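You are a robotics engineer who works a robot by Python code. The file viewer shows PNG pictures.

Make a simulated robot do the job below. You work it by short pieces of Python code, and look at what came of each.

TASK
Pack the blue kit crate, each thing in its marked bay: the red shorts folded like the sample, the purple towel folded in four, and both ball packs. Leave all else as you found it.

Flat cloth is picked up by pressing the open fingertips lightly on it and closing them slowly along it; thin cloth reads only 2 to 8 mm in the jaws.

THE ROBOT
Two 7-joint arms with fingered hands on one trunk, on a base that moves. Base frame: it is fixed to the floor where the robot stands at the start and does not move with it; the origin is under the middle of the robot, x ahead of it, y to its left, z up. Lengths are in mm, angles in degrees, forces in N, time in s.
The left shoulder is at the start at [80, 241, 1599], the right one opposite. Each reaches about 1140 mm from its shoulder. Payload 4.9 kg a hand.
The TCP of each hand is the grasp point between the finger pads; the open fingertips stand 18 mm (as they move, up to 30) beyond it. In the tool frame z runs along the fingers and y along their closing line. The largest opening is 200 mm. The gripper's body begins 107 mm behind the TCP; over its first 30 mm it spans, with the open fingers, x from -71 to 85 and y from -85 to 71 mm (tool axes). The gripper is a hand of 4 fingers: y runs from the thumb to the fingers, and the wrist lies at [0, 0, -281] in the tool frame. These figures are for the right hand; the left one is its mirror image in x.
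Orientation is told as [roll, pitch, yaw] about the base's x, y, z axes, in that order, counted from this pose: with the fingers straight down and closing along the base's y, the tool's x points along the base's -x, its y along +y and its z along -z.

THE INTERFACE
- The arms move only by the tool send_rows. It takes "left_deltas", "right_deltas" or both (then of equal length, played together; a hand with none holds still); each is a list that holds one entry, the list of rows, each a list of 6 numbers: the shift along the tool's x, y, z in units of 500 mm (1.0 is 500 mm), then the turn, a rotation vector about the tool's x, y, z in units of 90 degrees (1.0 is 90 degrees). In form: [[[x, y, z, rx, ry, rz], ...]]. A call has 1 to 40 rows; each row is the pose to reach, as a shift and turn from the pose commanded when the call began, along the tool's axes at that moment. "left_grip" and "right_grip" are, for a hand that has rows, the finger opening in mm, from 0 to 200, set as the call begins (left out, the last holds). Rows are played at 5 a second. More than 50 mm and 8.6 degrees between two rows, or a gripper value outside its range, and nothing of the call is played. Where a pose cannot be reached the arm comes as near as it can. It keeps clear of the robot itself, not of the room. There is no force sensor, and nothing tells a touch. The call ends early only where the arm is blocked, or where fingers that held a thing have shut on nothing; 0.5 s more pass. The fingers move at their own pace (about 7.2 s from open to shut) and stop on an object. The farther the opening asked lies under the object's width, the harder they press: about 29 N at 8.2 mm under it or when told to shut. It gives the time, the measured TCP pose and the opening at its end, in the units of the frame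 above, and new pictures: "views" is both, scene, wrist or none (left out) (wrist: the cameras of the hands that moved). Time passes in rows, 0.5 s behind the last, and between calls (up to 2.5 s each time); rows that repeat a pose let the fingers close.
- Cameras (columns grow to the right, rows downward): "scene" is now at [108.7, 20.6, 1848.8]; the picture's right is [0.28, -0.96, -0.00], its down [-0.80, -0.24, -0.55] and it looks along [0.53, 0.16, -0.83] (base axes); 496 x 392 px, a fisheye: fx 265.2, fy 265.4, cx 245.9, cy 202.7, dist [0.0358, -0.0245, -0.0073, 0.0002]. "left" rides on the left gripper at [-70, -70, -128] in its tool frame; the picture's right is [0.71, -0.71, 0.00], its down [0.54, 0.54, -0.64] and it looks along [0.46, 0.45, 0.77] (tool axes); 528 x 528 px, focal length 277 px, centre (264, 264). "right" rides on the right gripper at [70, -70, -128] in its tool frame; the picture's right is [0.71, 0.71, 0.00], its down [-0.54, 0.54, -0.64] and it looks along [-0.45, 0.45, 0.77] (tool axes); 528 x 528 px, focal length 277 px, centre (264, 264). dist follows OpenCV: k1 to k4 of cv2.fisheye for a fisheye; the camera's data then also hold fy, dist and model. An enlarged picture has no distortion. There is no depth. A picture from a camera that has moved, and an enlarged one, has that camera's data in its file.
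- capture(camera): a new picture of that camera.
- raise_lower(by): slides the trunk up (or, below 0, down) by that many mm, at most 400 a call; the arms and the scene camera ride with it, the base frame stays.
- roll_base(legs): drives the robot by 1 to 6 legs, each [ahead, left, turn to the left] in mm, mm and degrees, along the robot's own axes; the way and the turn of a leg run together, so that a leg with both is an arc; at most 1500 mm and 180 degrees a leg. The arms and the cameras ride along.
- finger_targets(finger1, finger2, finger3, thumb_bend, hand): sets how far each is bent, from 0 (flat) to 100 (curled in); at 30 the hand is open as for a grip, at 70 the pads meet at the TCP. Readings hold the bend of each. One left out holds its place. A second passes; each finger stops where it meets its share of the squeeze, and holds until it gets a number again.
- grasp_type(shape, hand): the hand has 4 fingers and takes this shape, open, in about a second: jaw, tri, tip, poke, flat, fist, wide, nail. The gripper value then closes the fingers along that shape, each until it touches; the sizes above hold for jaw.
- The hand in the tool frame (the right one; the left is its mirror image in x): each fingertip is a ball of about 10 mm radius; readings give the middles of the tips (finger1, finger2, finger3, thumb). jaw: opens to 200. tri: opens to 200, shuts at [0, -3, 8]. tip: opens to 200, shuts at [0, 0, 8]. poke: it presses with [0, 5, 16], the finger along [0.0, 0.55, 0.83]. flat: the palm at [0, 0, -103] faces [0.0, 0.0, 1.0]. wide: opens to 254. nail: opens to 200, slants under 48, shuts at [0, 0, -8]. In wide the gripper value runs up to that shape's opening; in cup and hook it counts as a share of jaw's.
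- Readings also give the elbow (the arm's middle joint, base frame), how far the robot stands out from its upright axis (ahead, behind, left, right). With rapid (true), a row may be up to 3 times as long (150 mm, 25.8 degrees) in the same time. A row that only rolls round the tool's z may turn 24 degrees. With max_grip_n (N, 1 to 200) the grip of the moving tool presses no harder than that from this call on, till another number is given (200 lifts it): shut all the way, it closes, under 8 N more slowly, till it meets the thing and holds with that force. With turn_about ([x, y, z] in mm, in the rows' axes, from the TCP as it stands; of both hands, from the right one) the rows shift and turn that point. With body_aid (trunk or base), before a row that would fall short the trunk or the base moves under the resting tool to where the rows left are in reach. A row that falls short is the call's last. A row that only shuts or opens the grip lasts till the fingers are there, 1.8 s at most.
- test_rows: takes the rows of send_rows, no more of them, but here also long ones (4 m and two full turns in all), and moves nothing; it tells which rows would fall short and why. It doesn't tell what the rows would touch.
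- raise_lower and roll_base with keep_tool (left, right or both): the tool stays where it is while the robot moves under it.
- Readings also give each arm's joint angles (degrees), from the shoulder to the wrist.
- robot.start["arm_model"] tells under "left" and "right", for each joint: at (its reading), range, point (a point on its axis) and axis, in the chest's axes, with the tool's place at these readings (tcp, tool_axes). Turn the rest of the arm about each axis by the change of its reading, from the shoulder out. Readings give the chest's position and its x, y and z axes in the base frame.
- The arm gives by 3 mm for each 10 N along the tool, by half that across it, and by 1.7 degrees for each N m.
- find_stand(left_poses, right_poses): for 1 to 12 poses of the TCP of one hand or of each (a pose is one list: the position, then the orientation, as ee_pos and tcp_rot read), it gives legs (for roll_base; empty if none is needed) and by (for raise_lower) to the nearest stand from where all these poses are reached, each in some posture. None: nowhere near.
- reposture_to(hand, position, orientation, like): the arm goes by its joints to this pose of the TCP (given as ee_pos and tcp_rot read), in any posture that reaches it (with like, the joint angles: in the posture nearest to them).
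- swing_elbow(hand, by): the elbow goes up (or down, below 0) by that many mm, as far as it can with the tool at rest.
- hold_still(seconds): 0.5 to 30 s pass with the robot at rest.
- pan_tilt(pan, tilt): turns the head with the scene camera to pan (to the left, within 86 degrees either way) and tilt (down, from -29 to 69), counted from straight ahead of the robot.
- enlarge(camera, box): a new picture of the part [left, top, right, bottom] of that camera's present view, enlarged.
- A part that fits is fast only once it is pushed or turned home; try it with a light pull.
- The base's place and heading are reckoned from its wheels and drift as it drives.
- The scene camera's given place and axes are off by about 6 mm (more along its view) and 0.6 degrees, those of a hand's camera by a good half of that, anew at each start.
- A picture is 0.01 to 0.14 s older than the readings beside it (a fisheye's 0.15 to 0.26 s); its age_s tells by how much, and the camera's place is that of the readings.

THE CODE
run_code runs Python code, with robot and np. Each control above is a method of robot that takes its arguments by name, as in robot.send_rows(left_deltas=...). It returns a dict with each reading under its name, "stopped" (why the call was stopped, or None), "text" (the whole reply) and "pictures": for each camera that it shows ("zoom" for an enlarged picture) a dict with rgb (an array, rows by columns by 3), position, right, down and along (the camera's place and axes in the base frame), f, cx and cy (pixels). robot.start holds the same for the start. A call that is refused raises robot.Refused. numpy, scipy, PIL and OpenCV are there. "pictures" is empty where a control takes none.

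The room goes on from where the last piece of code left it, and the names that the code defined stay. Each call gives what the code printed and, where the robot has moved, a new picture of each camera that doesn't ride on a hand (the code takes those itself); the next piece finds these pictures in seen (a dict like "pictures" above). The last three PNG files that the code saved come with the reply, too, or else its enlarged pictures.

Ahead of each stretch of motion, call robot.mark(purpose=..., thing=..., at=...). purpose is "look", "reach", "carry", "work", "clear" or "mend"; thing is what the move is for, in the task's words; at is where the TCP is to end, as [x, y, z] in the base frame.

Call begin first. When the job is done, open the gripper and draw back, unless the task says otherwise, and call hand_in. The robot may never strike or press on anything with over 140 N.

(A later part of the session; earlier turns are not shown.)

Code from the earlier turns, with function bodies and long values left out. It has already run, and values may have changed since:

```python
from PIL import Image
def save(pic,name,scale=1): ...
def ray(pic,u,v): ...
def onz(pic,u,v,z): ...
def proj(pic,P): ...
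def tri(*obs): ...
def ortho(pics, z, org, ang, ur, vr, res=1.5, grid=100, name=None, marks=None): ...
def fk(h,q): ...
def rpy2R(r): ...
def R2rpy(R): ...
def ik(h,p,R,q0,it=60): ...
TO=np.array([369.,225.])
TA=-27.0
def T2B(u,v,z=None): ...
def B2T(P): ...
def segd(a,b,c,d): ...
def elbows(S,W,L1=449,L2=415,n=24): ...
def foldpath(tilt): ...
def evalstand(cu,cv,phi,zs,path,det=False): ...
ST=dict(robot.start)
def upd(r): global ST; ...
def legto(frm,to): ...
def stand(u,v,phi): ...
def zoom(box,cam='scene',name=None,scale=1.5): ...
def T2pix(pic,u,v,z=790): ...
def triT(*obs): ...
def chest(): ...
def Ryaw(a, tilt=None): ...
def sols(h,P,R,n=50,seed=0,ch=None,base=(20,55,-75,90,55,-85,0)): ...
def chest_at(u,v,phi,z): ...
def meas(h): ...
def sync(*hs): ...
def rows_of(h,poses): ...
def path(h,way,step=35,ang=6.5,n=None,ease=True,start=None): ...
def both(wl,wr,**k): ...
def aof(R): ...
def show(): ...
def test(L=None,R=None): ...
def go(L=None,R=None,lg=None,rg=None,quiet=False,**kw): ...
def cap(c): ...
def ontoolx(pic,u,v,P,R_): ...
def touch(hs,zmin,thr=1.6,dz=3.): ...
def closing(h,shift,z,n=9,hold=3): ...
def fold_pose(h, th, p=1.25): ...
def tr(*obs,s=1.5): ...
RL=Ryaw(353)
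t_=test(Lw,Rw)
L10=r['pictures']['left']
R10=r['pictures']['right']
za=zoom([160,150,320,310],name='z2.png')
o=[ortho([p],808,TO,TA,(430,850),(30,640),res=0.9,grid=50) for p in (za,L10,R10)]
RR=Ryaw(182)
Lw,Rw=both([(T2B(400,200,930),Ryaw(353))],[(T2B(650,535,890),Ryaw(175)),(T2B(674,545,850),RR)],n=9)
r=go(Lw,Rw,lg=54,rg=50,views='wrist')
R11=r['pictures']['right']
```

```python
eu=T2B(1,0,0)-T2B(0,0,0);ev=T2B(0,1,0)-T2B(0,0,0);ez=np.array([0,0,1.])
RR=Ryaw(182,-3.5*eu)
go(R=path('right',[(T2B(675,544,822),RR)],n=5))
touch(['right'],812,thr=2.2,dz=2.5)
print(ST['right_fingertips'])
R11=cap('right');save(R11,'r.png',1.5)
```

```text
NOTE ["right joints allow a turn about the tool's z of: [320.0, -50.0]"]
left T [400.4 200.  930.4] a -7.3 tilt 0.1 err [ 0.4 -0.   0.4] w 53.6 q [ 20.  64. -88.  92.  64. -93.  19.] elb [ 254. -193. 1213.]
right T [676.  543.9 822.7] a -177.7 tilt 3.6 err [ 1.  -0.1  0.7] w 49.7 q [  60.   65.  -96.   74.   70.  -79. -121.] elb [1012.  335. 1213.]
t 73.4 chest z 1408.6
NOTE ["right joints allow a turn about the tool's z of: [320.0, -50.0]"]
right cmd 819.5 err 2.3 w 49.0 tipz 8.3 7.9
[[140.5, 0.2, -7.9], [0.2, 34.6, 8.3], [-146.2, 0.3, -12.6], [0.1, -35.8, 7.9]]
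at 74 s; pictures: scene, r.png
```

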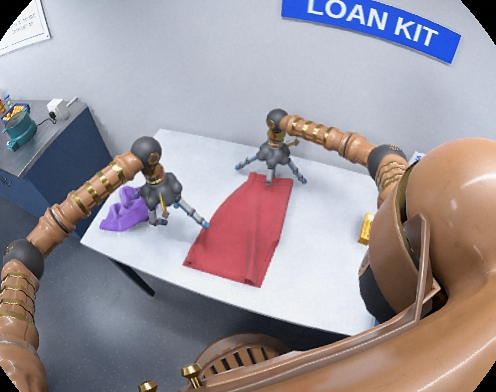

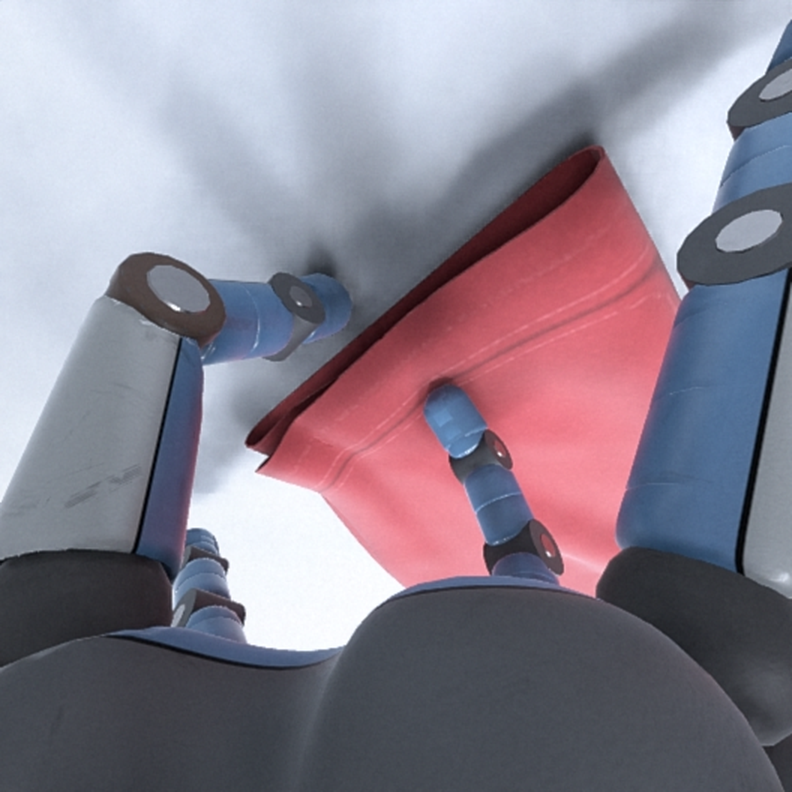

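```python
robot.mark(purpose='work',thing='red shorts',at=T2B(680,60,840).tolist())
Rw=[(T2B(675,544-22*min(1,i/9),820-1.5*min(1,i/9)),RR) for i in range(1,13)]
r=go(R=Rw,rg=0,views='wrist');a=r['pictures']['right'];print(ST['right_fingertips'])
r=go(R=path('right',[(T2B(675,505,870),Ryaw(182))],n=5),views='wrist');b=r['pictures']['right'];print(ST['right_fingertips'])
Image.fromarray(np.hstack([a['rgb'],b['rgb']])).save('w.png')
za=zoom([210,130,310,230],name='z2.png')
```

```text
NOTE ["right joints allow a turn about the tool's z of: [320.0, -50.0]"]
left T [400.5 199.9 930.5] a -7.3 tilt 0.2 err [ 0.5 -0.1  0.5] w 53.6 q [ 20.  64. -88.  92.  64. -93.  19.] elb [ 254. -193. 1213.]
right T [675.7 522.3 819.7] a -177.8 tilt 3.6 err [0.7 0.3 1.2] w 15.1 q [  62.   64.  -98.   78.   68.  -79. -118.] elb [1023.  329. 1207.]
t 77.0 chest z 1408.6
[[123.5, 0.8, 2.8], [0.6, 16.1, 4.1], [-121.1, -0.1, 5.6], [0.3, -5.3, 5.6]]
NOTE ["right joints allow a turn about the tool's z of: [320.0, -60.0]"]
left T [400.5 199.9 930.5] a -7.3 tilt 0.2 err [ 0.5 -0.1  0.5] w 53.6 q [ 20.  64. -88.  92.  64. -93.  19.] elb [ 254. -193. 1213.]
right T [675.9 504.9 870.6] a -177.9 tilt 0.1 err [ 0.9 -0.1  0.6] w 14.8 q [  66.   67.  -98.   89.   66.  -82. -111.] elb [1052.  333. 1227.]
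t 78.5 chest z 1408.2
[[128.9, -0.2, 0.6], [0.1, 15.1, 4.1], [-116.3, 0.5, 5.2], [0.3, -5.3, 5.6]]
at 79 s; pictures: scene, w.png, z2.png
```

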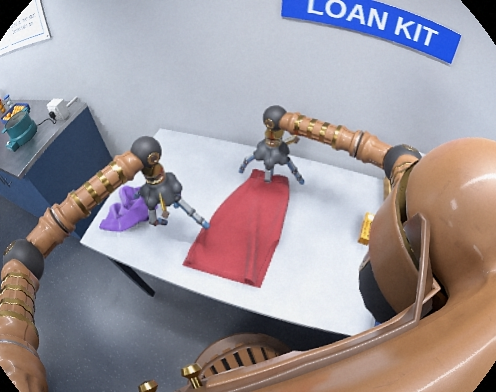

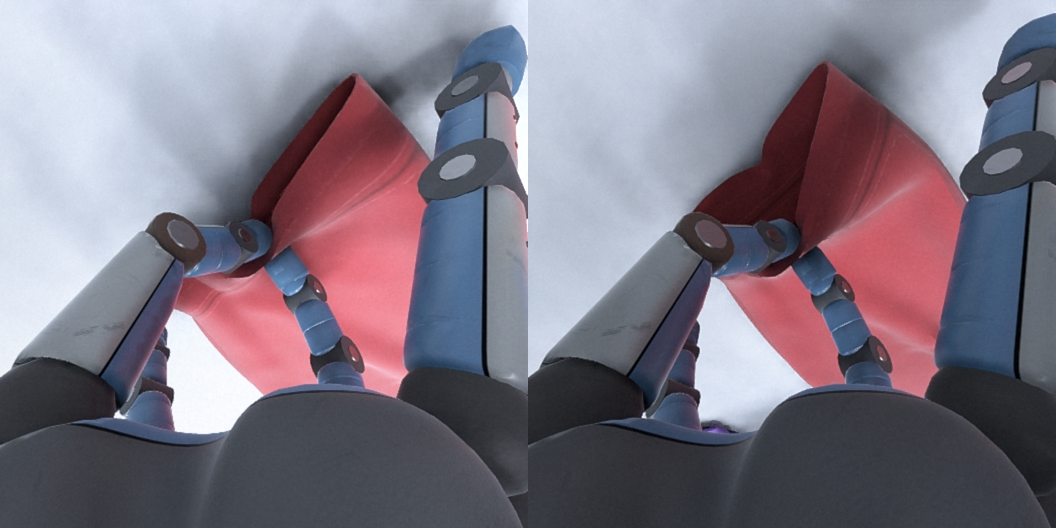

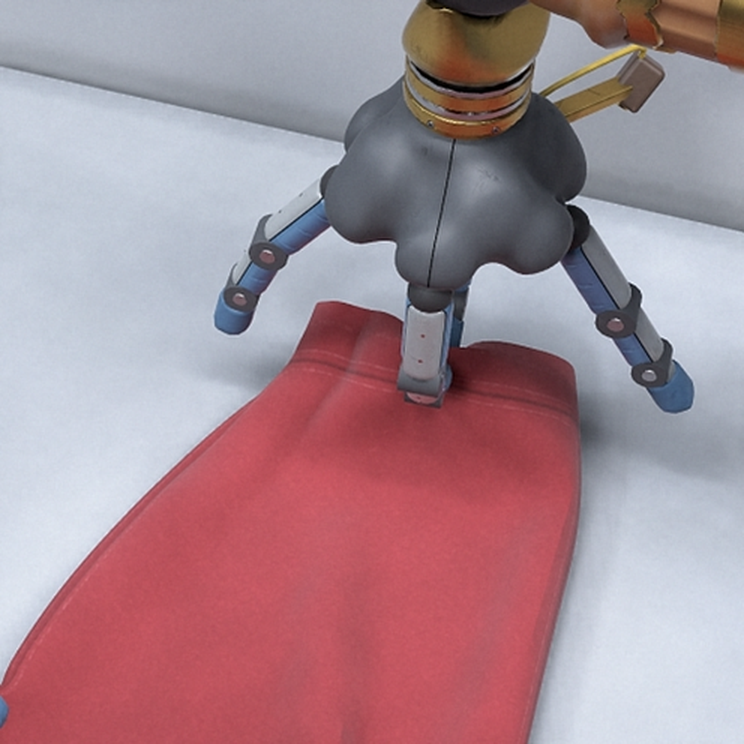

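```python
zr=zoom([140,30,420,310],'right',name='z1.png',scale=1.9)
zl=cap('left');save(zl,'l.png')
```

```text
at 79 s; pictures: z1.png, l.png
```

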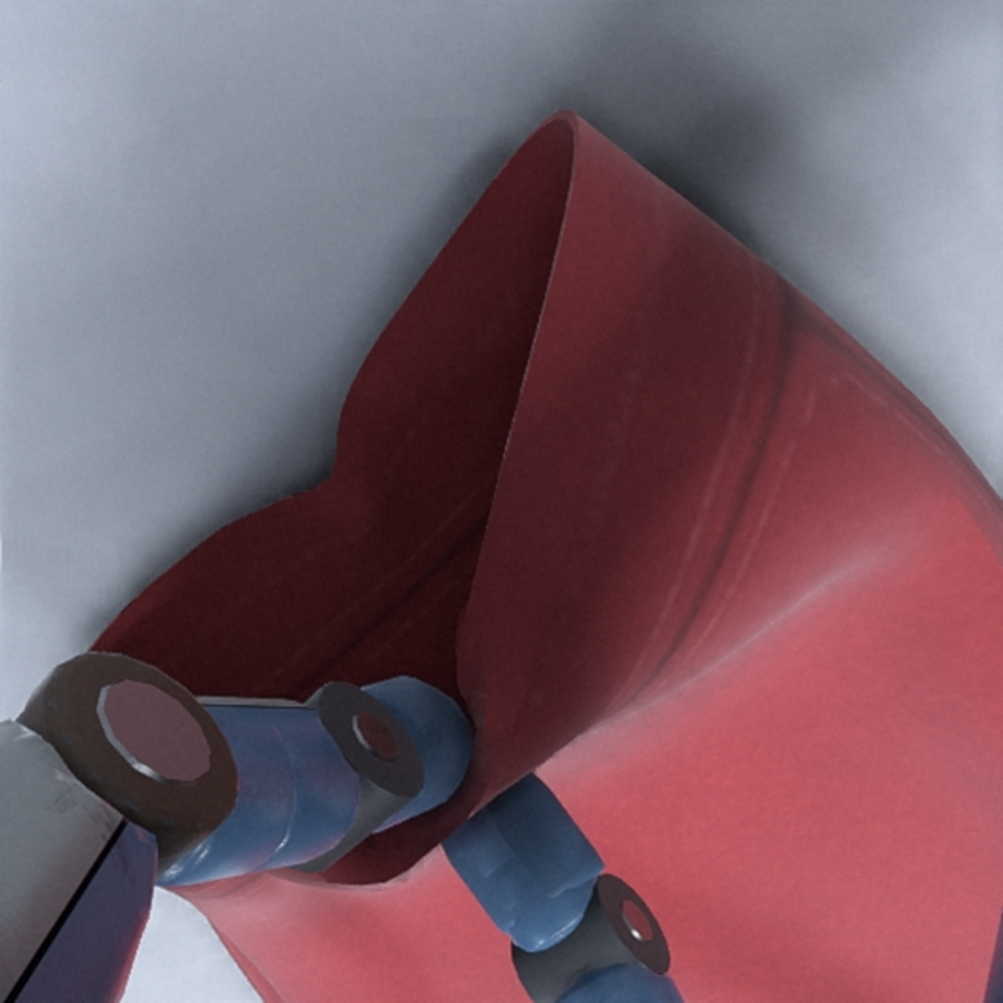

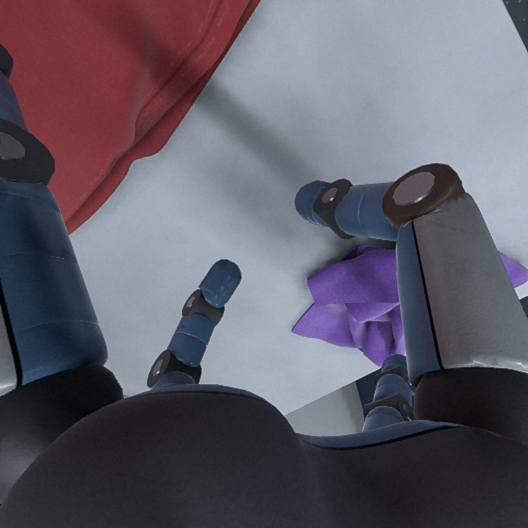

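```python
robot.mark(purpose='mend',thing='red shorts',at=T2B(675,512,818).tolist())
RR=Ryaw(182)
go(R=path('right',[(T2B(675,520,840),RR),(T2B(675,524,828),RR)],n=5),quiet=True)
Rw=[(T2B(675,524+26*min(1,i/10),828),RR) for i in range(1,12)]
Rw+=path('right',[(T2B(675,550,846),RR),(T2B(675,514,848),RR)],n=6,start=Rw[-1])
r=go(R=Rw,rg=62,views='wrist');R11=r['pictures']['right'];save(R11,'r.png',1.5)
_=ortho([R11],810,TO,TA,(540,820),(430,640),res=0.4,grid=20,name='o.png')
```

```text
NOTE ["right joints allow a turn about the tool's z of: [320.0, -60.0]"]
NOTE ["right joints allow a turn about the tool's z of: [320.0, -60.0]"]
left T [400.5 199.9 930.5] a -7.3 tilt 0.1 err [ 0.5 -0.1  0.5] w 53.6 q [ 20.  64. -88.  92.  64. -93.  19.] elb [ 254. -193. 1213.]
right T [676.2 514.  847.8] a -177.9 tilt 0.1 err [ 1.2 -0.  -0.2] w 63.4 q [  65.   66.  -99.   86.   66.  -80. -113.] elb [1044.  331. 1218.]
t 83.7 chest z 1408.0
at 84 s; pictures: scene, r.png, o.png
```

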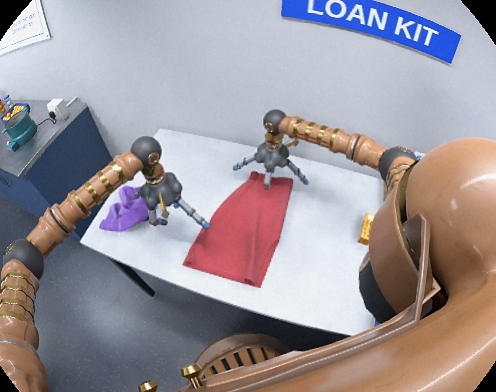

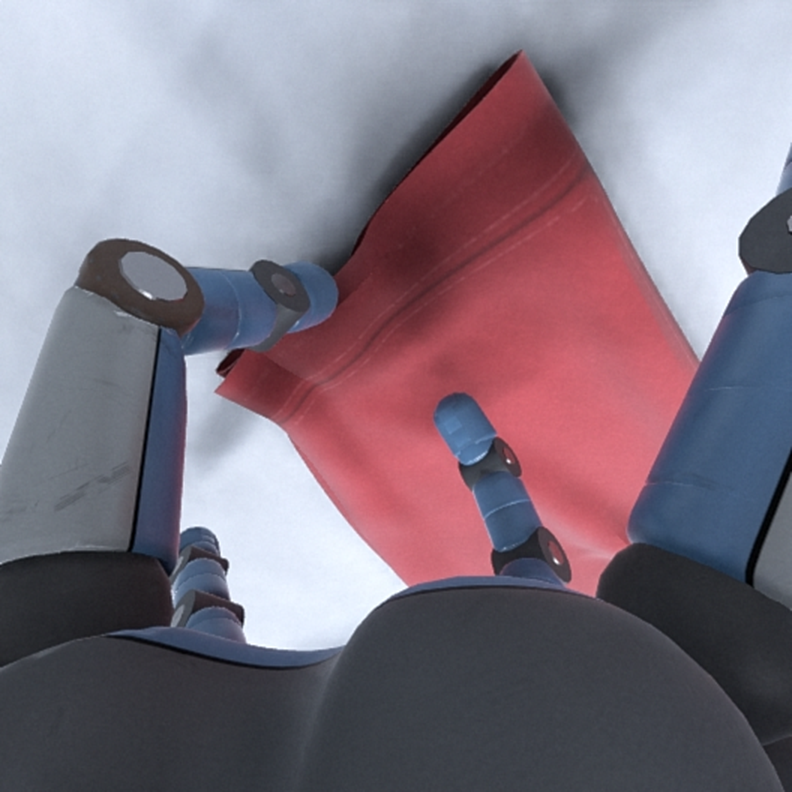

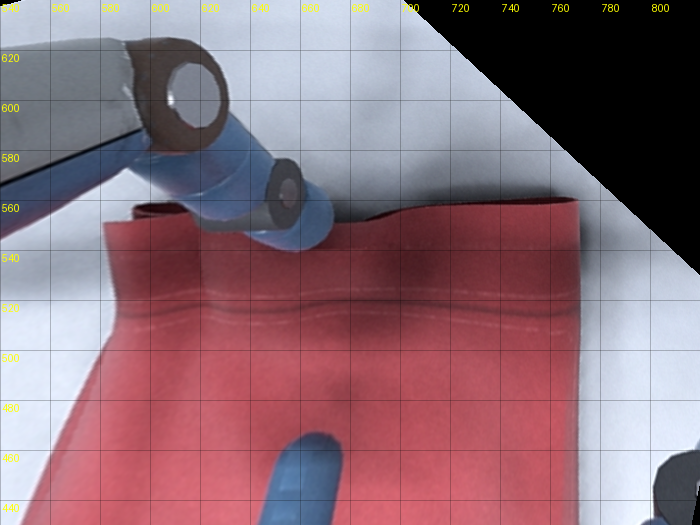

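```python
go(R=path('right',[(T2B(676,502,838),RR),(T2B(676,502,817.5),RR)],n=6))
Rw=[(T2B(676,502-26*min(1,i/11),817.5),RR) for i in range(1,15)]
r=go(R=Rw,rg=0,views='wrist');a=r['pictures']['right'];print(ST['right_fingertips'])
r=go(R=path('right',[(T2B(676,462,875),RR)],n=5),views='wrist');b=r['pictures']['right'];print(ST['right_fingertips'])
Image.fromarray(np.hstack([a['rgb'],b['rgb']])).save('w.png')
za=zoom([210,130,310,230],name='z2.png')
```

```text
NOTE ["right joints allow a turn about the tool's z of: [320.0, -60.0]"]
left T [400.8 199.5 930.2] a -7.3 tilt 0.1 err [ 0.8 -0.5  0.2] w 53.6 q [ 20.  64. -88.  92.  64. -93.  19.] elb [ 255. -191. 1212.]
right T [676.8 502.2 821.6] a -177.9 tilt 0.2 err [0.8 0.2 4.1] w 62.6 q [  65.   64. -100.   85.   64.  -79. -112.] elb [1043.  323. 1203.]
t 85.4 chest z 1408.3
NOTE ["right joints allow a turn about the tool's z of: [320.0, -70.0]"]
left T [400.7 199.8 930.1] a -7.3 tilt 0.1 err [ 0.7 -0.2  0.1] w 53.6 q [ 20.  64. -88.  92.  64. -93.  19.] elb [ 255. -191. 1212.]
right T [676.9 478.8 824. ] a -178.0 tilt 0.6 err [0.9 2.8 6.5] w 15.1 q [  67.   64. -102.   90.   62.  -79. -109.] elb [1054.  319. 1202.]
t 88.3 chest z 1408.2
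[[116.0, -0.7, 6.3], [0.2, 7.1, 2.1], [-115.6, 0.0, 6.2], [0.0, -12.8, 6.1]]
NOTE ["right joints allow a turn about the tool's z of: [310.0, -70.0]"]
left T [400.6 200.1 930.1] a -7.3 tilt 0.2 err [0.6 0.1 0.1] w 53.6 q [ 20.  64. -88.  92.  64. -93.  19.] elb [ 254. -193. 1213.]
right T [677.2 462.  875.4] a -177.9 tilt 0.1 err [ 1.2 -0.   0.4] w 14.4 q [  68.   66. -100.   97.   65.  -84. -106.] elb [1068.  324. 1220.]
t 89.8 chest z 1408.1
[[116.0, -0.7, 6.3], [0.1, 6.6, 2.2], [-115.6, 0.0, 6.2], [0.0, -12.8, 6.1]]
at 90 s; pictures: scene, w.png, z2.png
```

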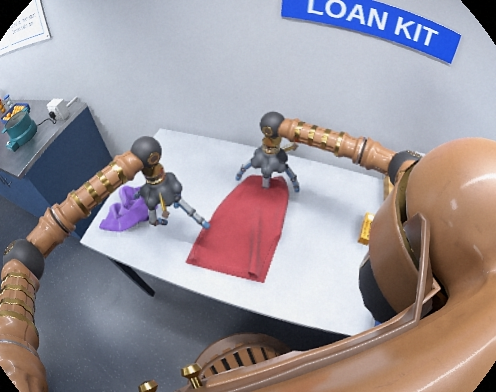

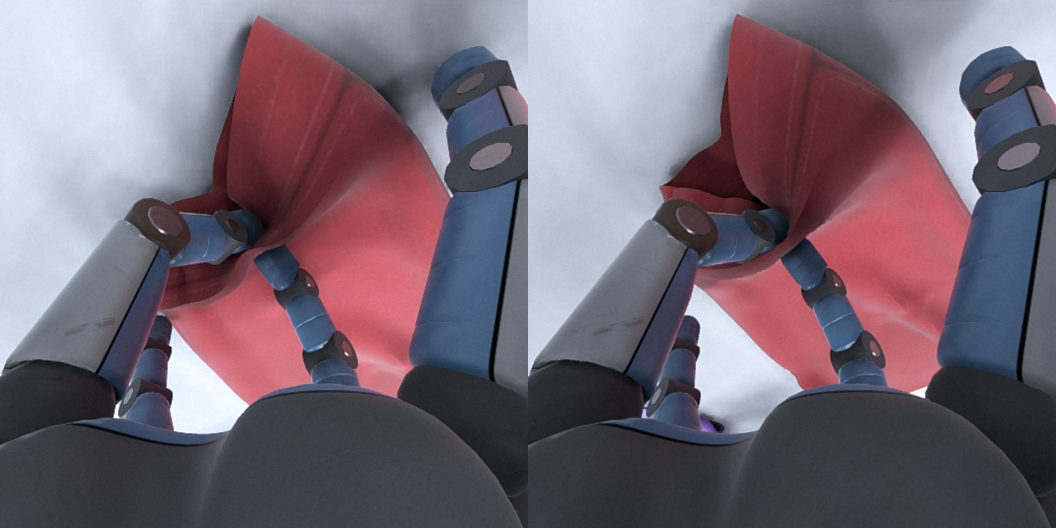

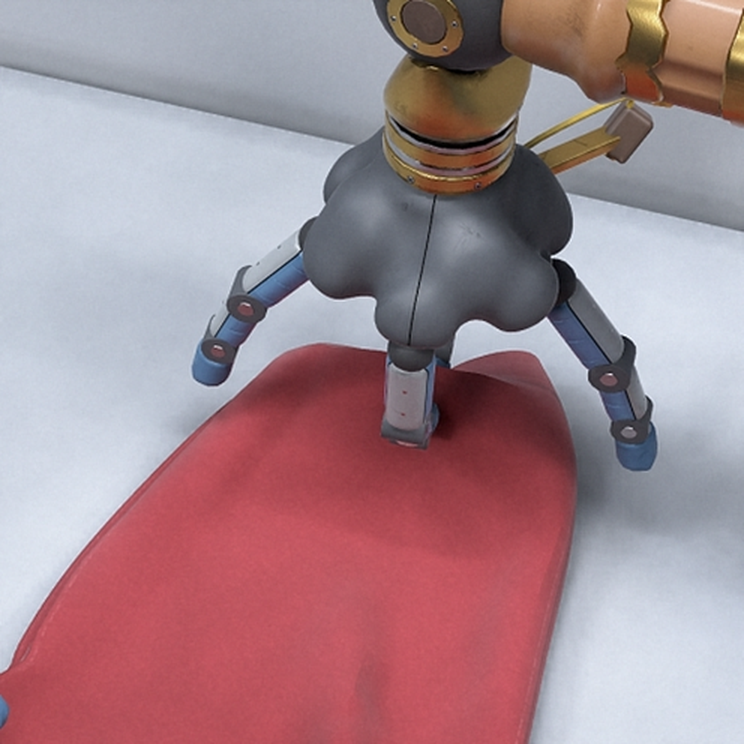

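```python
zr=zoom([90,60,340,310],'right',name='z1.png',scale=1.9)
im=np.array(Image.open('z1.png')).astype(float);Image.fromarray((255*(im/255)**0.55).astype(np.uint8)).save('z1.png')
za=zoom([160,150,320,310],name='z2.png')
```

```text
at 90 s; pictures: z1.png, z2.png
```

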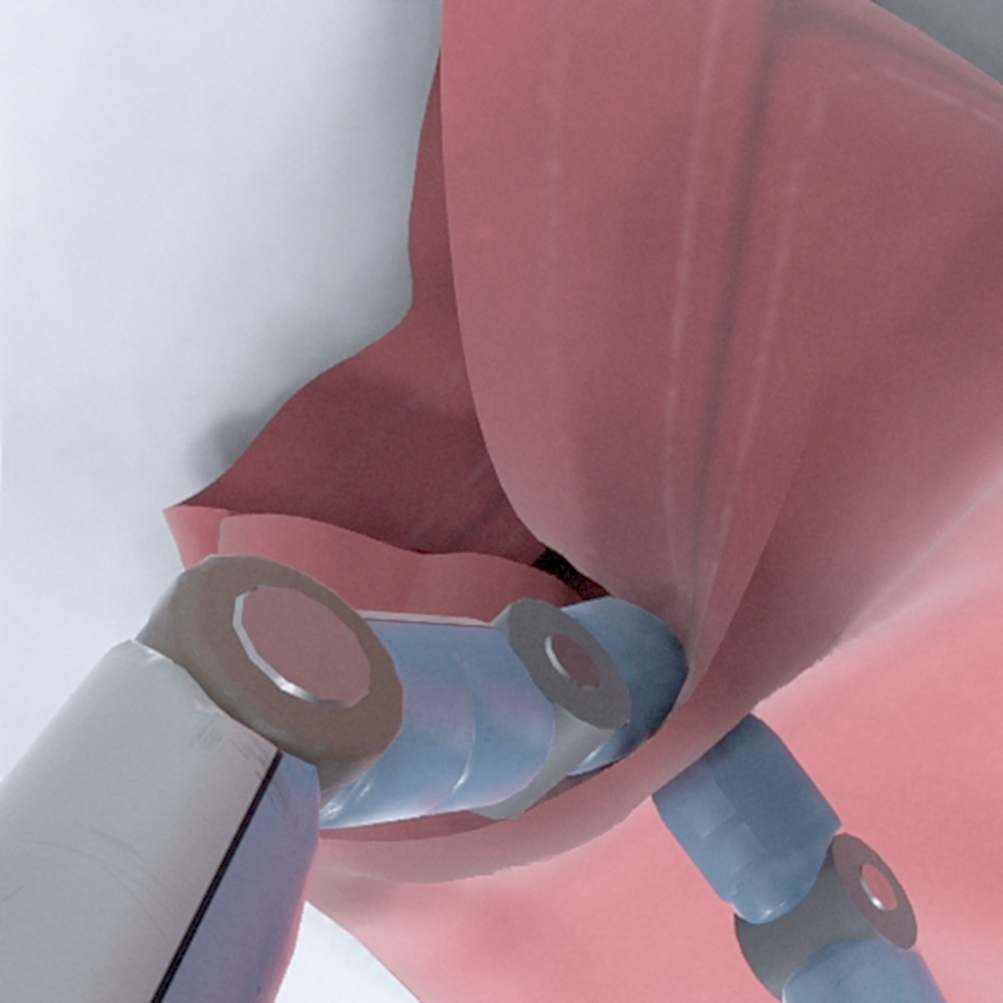

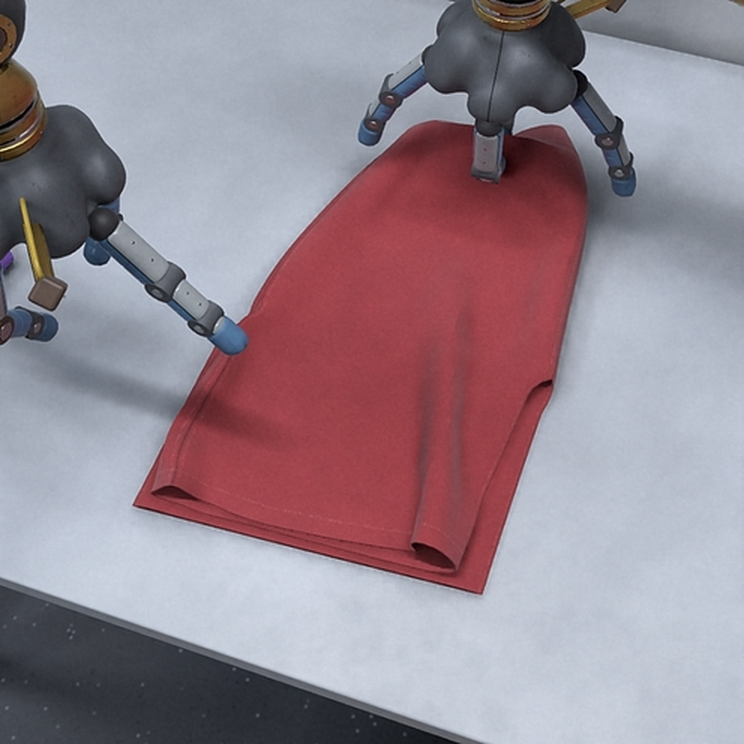

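```python
robot.mark(purpose='work',thing='red shorts',at=T2B(680,120,840).tolist())
Lw,Rw=both([(T2B(390,230,930),Ryaw(280))],[(T2B(676,405,945),RR)],n=10,ang=8)
r=go(Lw,Rw,views='wrist');a=r['pictures']['left'];b=r['pictures']['right']
g=lambda x:(255*(x/255.)**0.65).astype(np.uint8)
Image.fromarray(np.hstack([a['rgb'],g(b['rgb'])])).save('w.png')
za=zoom([160,130,330,300],name='z2.png')
```

```text
Traceback (most recent call last):
  File "code42", line 4, in <module>
    r=go(Lw,Rw,views='wrist');a=r['pictures']['left'];b=r['pictures']['right']
  File "code16", line 40, in go
    r=upd(robot.send_rows(**kw))
          ~~~~~~~~~~~~~~~^^^^^^
Refused: row 5 steps farther than a row can; nothing moved
at 90 s; pictures: scene
```

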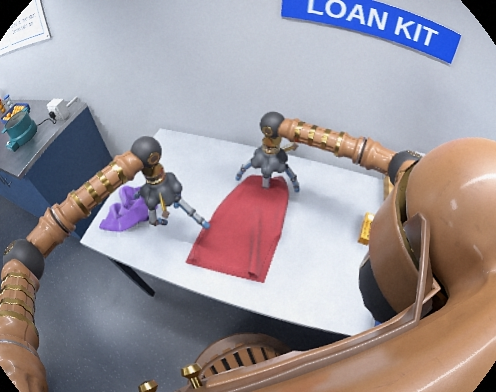

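```python
r=go(R=path('right',[(T2B(676,405,945),RR)],n=7),views='wrist');b=r['pictures']['right']
g=lambda x:(255*(x/255.)**0.65).astype(np.uint8)
Image.fromarray(g(b['rgb'])).resize((900,900),Image.LANCZOS).save('w.png')
za=zoom([160,130,330,300],name='z2.png')
```

```text
NOTE ["right joints allow a turn about the tool's z of: [280.0, -80.0]"]
left T [400.6 200.1 929.9] a -7.3 tilt 0.2 err [ 0.6  0.1 -0.1] w 53.6 q [ 20.  64. -88.  92.  64. -93.  19.] elb [ 254. -192. 1212.]
right T [677.1 405.1 945.4] a -177.9 tilt 0.0 err [1.1 0.1 0.4] w 14.4 q [ 71.  69. -98. 110.  67. -90. -97.] elb [1088.  328. 1242.]
t 91.8 chest z 1407.7
at 92 s; pictures: scene, w.png, z2.png
```

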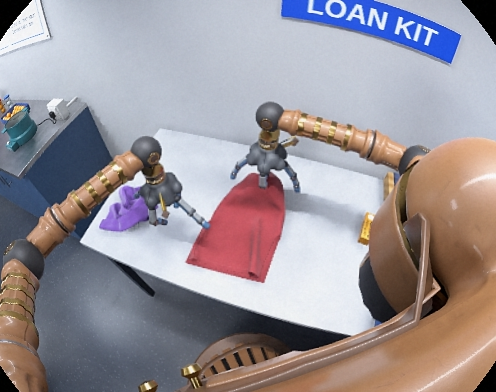

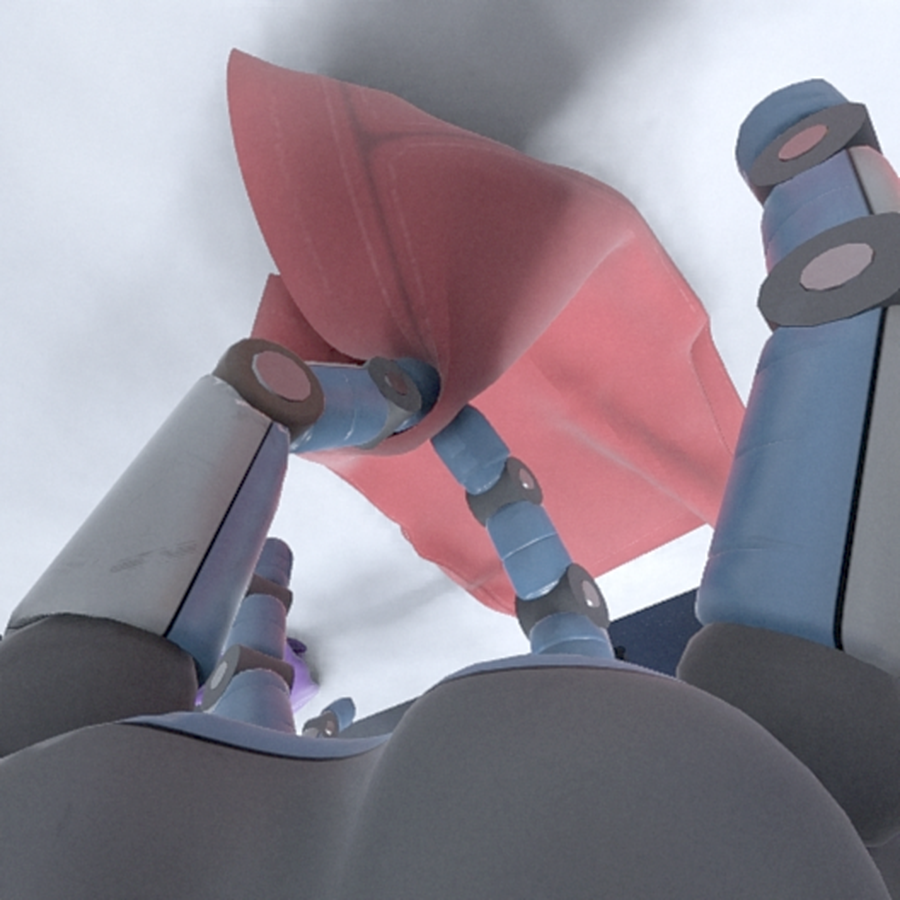

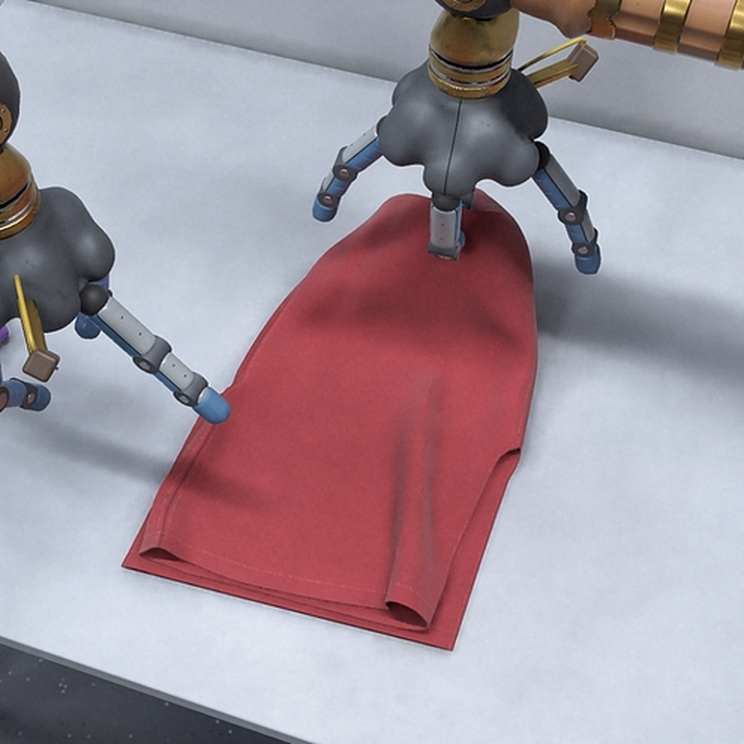

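```python
print('hem',B2T(onz(za,122/1.5,566/1.5,804)),B2T(onz(za,453/1.5,650/1.5,804)),'crotch',B2T(onz(za,521/1.5,450/1.5,812)))
way=[(T2B(677,355,972),Ryaw(182,4*eu)),(T2B(678,305,978),Ryaw(182,8*eu)),(T2B(680,235,930),Ryaw(182,16*eu)),(T2B(682,175,872),Ryaw(182,24*eu))]
print((Ryaw(182,24*eu)[:,2]@ev))
Rw=path('right',way,n=18)
t_=test(R=Rw)
if 'every row is in reach' in t_['text']:
    r=go(R=Rw,views='wrist');b=r['pictures']['right'];save(b,'r.png',1.5)
    za=zoom([160,150,330,320],name='z2.png')
```

```text
hem [474.9  94.5 804. ] [758.7 105.1 804. ] crotch [772.8 293.9 812. ]
0.406736643075797
TEST: every row is in reach
right fingertips at the last pose, as now bent (base frame): [[1163.0, 24.0, 868.0], [1055.0, 67.0, 867.0], [954.0, 122.0, 865.0], [1063.0, 84.0, 872.0]]
NOTE ["right joints allow a turn about the tool's z of: [270.0, -160.0]"]
left T [400.8 200.2 929.9] a -7.3 tilt 0.2 err [ 0.8  0.2 -0.1] w 53.6 q [ 20.  64. -88.  92.  64. -93.  19.] elb [ 255. -191. 1212.]
right T [683.4 174.5 872.1] a -177.8 tilt 23.9 err [ 1.4 -0.5  0.1] w 14.4 q [  61.   60. -128.  136.   24. -105.  -53.] elb [1016.  306. 1163.]
t 96.2 chest z 1407.7
at 97 s; pictures: scene, r.png, z2.png
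```

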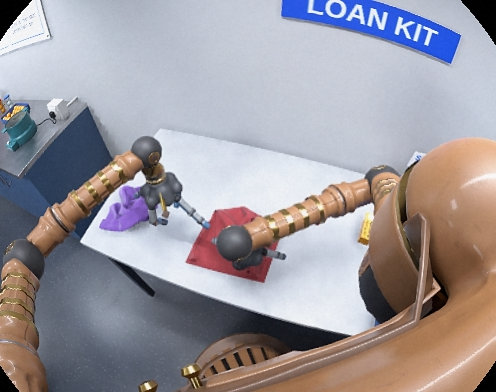

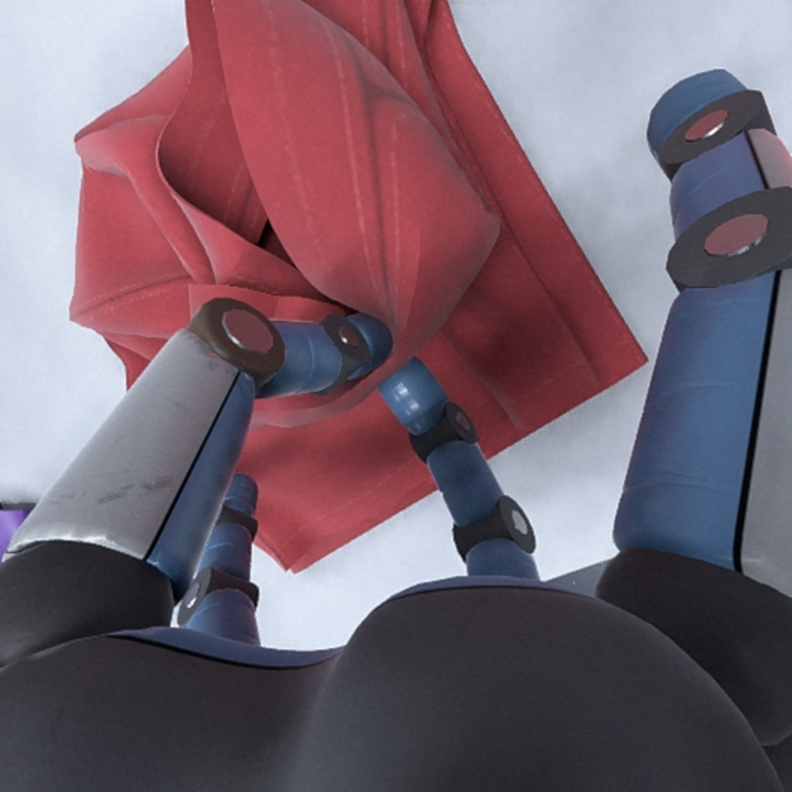

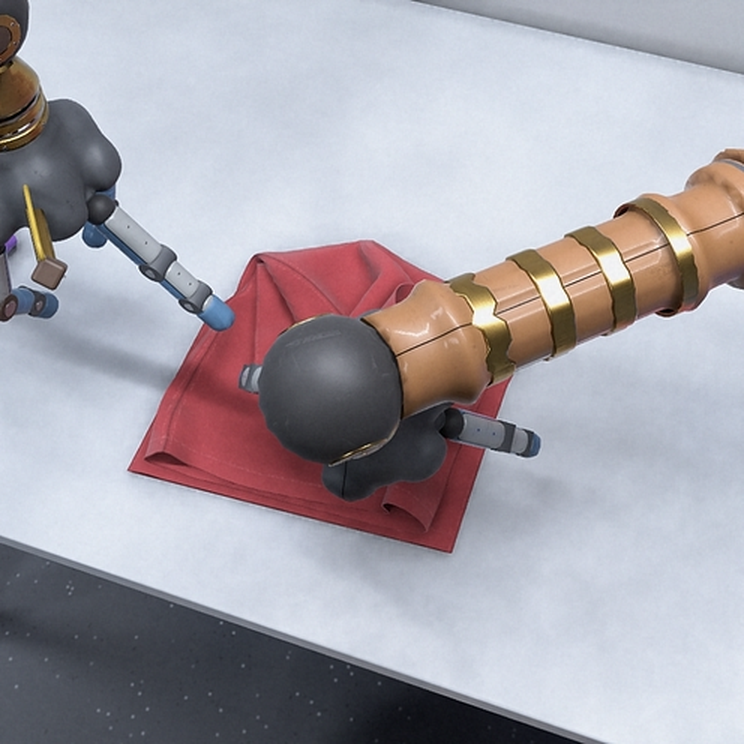

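```python
z1_=zoom([200,190,290,280],name='z1.png');a=cap('left');save(a,'l.png')
o=[ortho([p],815,TO,TA,(430,850),(30,450),res=0.8,grid=50) for p in (za,b)]
Image.fromarray(np.hstack(o)).save('o.png')
```

```text
at 97 s; pictures: z1.png, l.png, o.png
```

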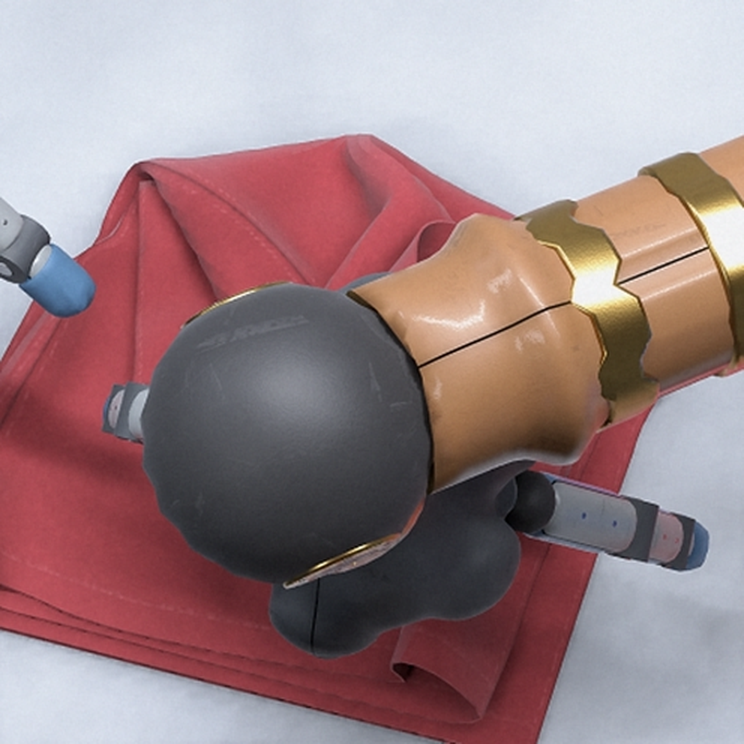

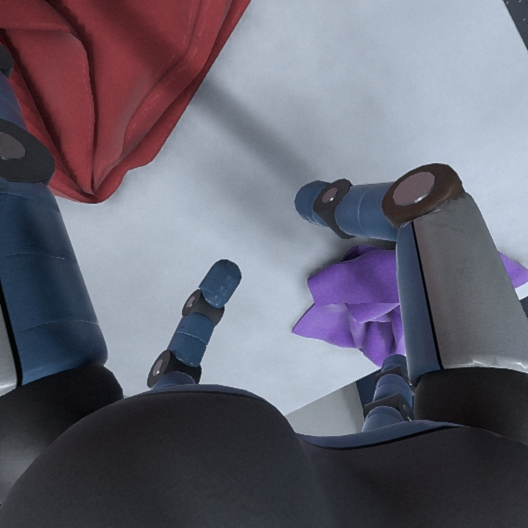

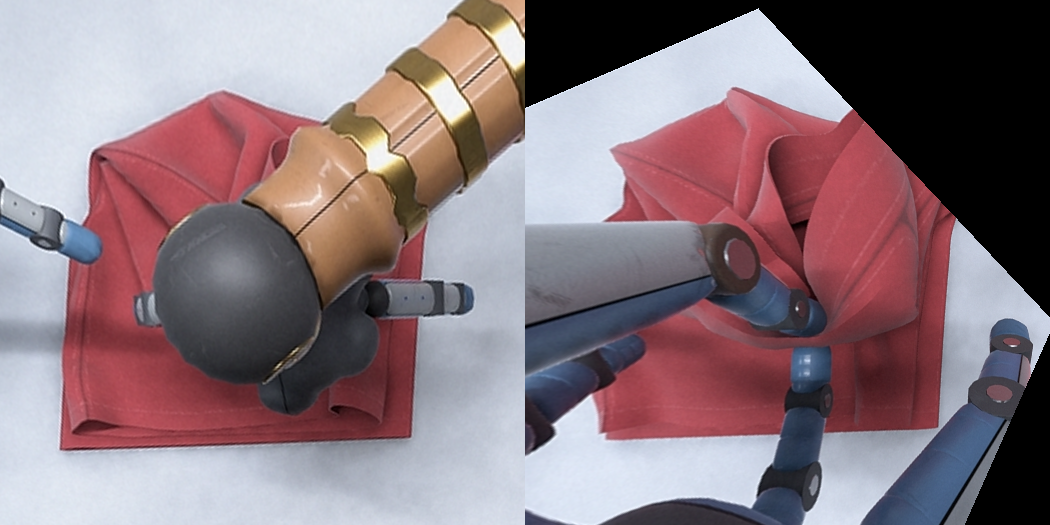

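```python
robot.mark(purpose='mend',thing='red shorts',at=T2B(676,500,830).tolist())
way=[(T2B(680,235,935),Ryaw(182,16*eu)),(T2B(678,310,990),Ryaw(182,8*eu)),(T2B(677,390,965),Ryaw(182,2*eu)),(T2B(676,455,900),RR),(T2B(676,497,838),RR)]
r=go(R=path('right',way,n=22),views='wrist');b=r['pictures']['right'];save(b,'r.png',1.5)
za=zoom([160,130,330,300],name='z2.png')
```

```text
NOTE ["right joints allow a turn about the tool's z of: [320.0, -60.0]"]
left T [400.6 200.2 929.8] a -7.3 tilt 0.2 err [ 0.6  0.2 -0.2] w 53.6 q [ 20.  64. -88.  92.  64. -93.  19.] elb [ 254. -193. 1213.]
right T [677.4 496.6 838.3] a -177.7 tilt 0.3 err [ 1.4 -0.4  0.3] w 14.4 q [  66.   65. -100.   88.   64.  -80. -111.] elb [1049.  326. 1212.]
t 101.5 chest z 1408.7
at 101 s; pictures: scene, r.png, z2.png
```

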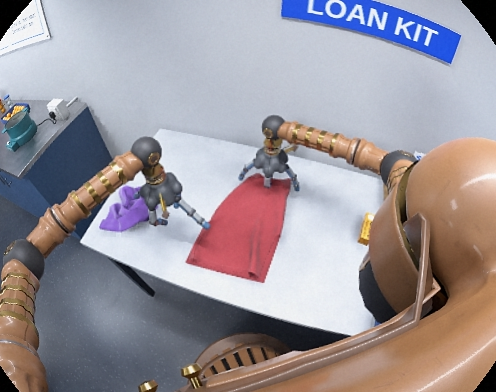

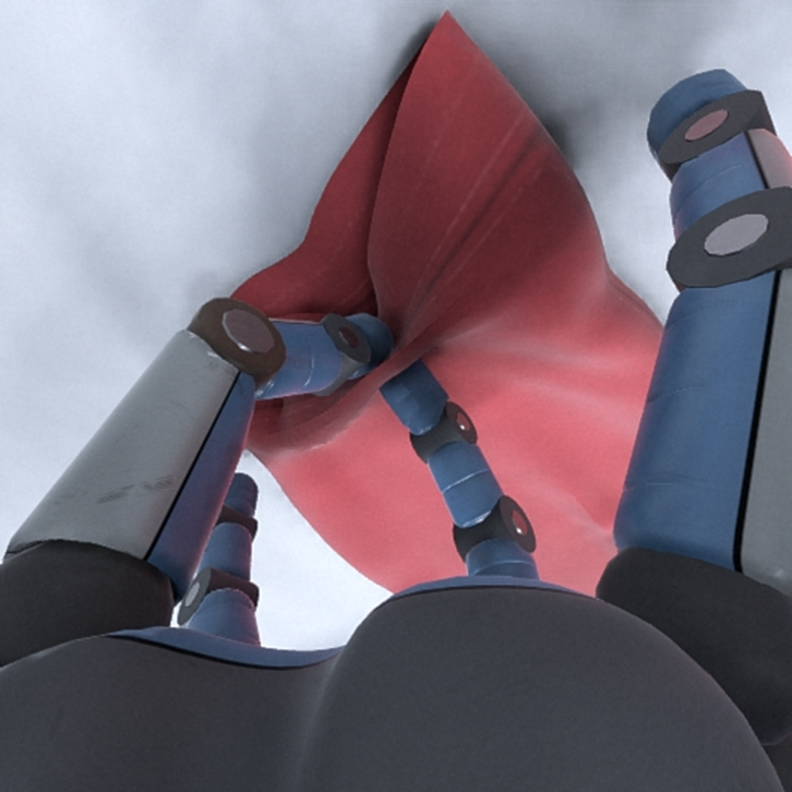

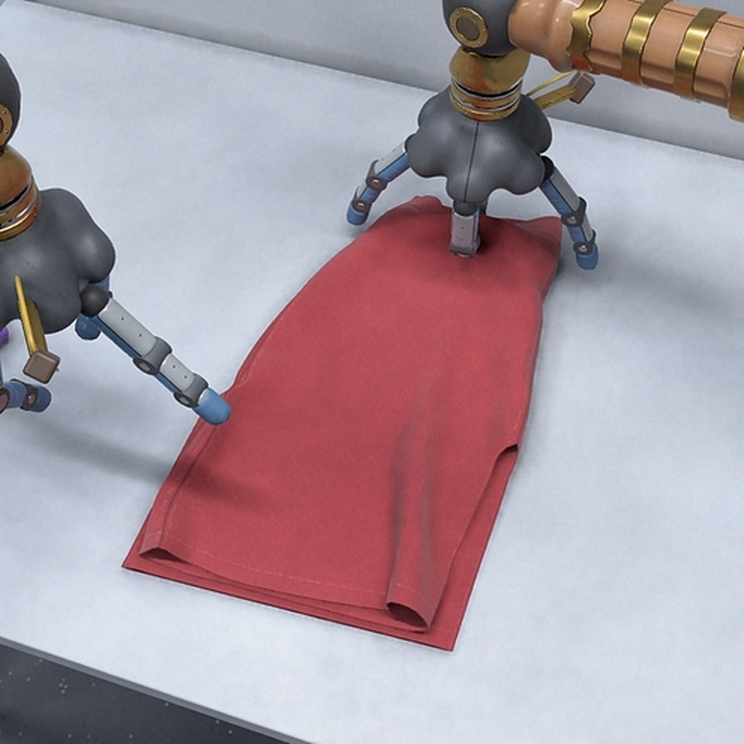

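```python
Rw=[(T2B(676,497+36*min(1,i/13),max(826,838-6*i)),RR) for i in range(1,15)]
Rw+=path('right',[(T2B(690,535,860),RR),(T2B(770,440,905),Ryaw(170))],n=8,start=Rw[-1])
r=go(R=Rw,rg=72,views='wrist');b=r['pictures']['right'];save(b,'r.png',1.5)
za=zoom([160,130,330,300],name='z2.png')
```

```text
NOTE ["right joints allow a turn about the tool's z of: [290.0, -80.0]"]
left T [400.8 200.  930. ] a -7.3 tilt 0.1 err [ 0.8 -0.   0. ] w 53.6 q [ 20.  64. -88.  92.  64. -92.  19.] elb [ 255. -192. 1213.]
right T [771.4 439.8 905.7] a 170.2 tilt 0.1 err [ 1.4 -0.2  0.7] w 70.6 q [  82.   67. -101.  108.   64.  -87.  -96.] elb [1159.  285. 1227.]
t 106.3 chest z 1409.3
at 106 s; pictures: scene, r.png, z2.png
```

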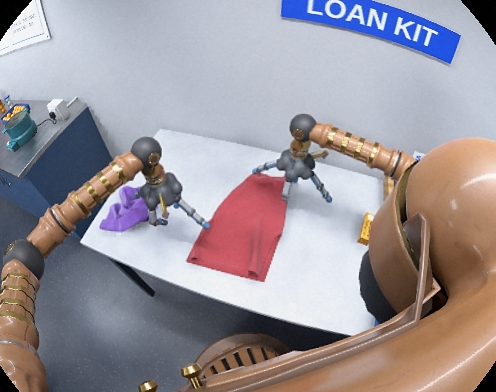

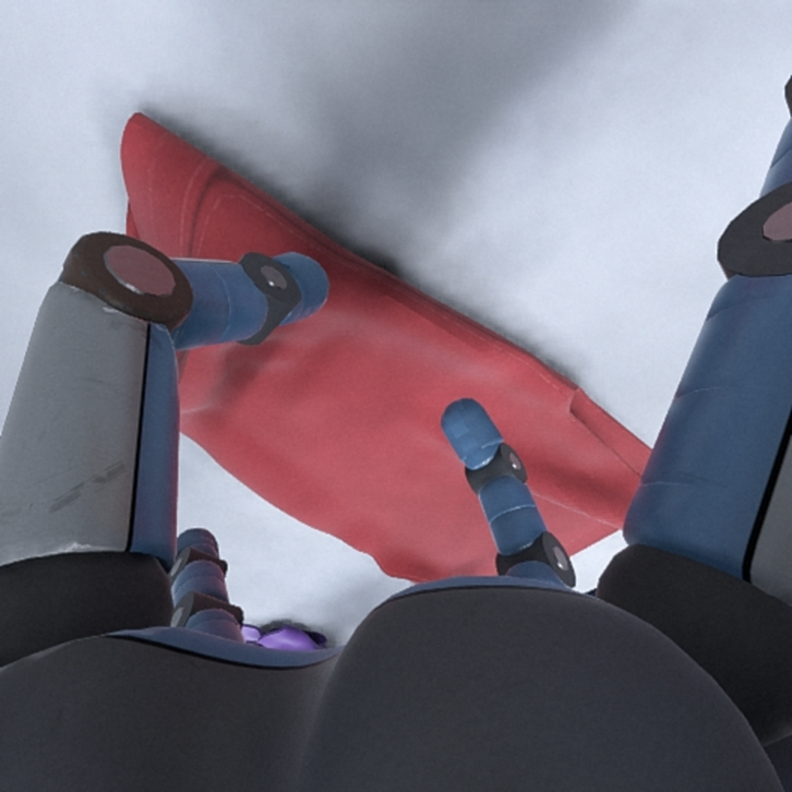

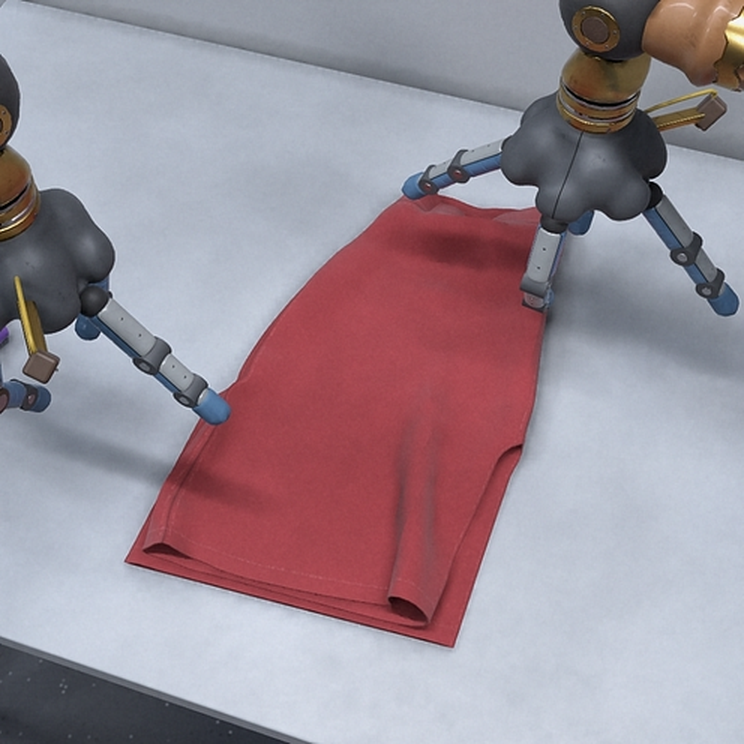

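```python
robot.mark(purpose='reach',thing='red shorts',at=T2B(640,320,818).tolist())
leg=legto(ST['robot x, y, heading'],stand(640,-340,0));print(leg)
r=upd(robot.roll_base(legs=[leg],keep_tool='both'));show();sync();print(B2T(ST['robot x, y, heading']),r['text'][-120:])
r=upd(robot.pan_tilt(pan=0,tilt=56));S5=r['pictures']['scene']
za=zoom([165,120,335,290],name='z2.png')
L12=cap('left');R12=cap('right')
o=[ortho([p],809,TO,TA,(430,850),(30,640),res=0.9,grid=50) for p in (za,L12,R12)]
Image.fromarray(np.hstack(o)).save('o.png')
```

```text
[23.26936586422598, 195.20254486351337, -44.599999999999994]
left T [399.2 199.1 930.1] a -6.9 tilt 0.1 err [-0.8 -0.9  0.1] w 53.6 q [  65.   56.  -98.  121.   57. -101.   48.] elb [  84.  -70. 1155.]
right T [768.9 440.6 905.6] a 170.2 tilt 0.1 err [-1.1  0.6  0.6] w 70.6 q [  28.   70.  -92.   74.   71.  -83. -123.] elb [1043.  130. 1254.]
t 113.1 chest z 1408.5
[ 644.9 -338.6   63.2] 
chest axes: [[0.4509, 0.8925, -0.0048], [-0.8925, 0.451, -0.0004], [0.0018, 0.0045, 1.0]]
head pan, tilt: [-28.0, 53.9]
at 114 s; pictures: scene, z2.png, o.png
```

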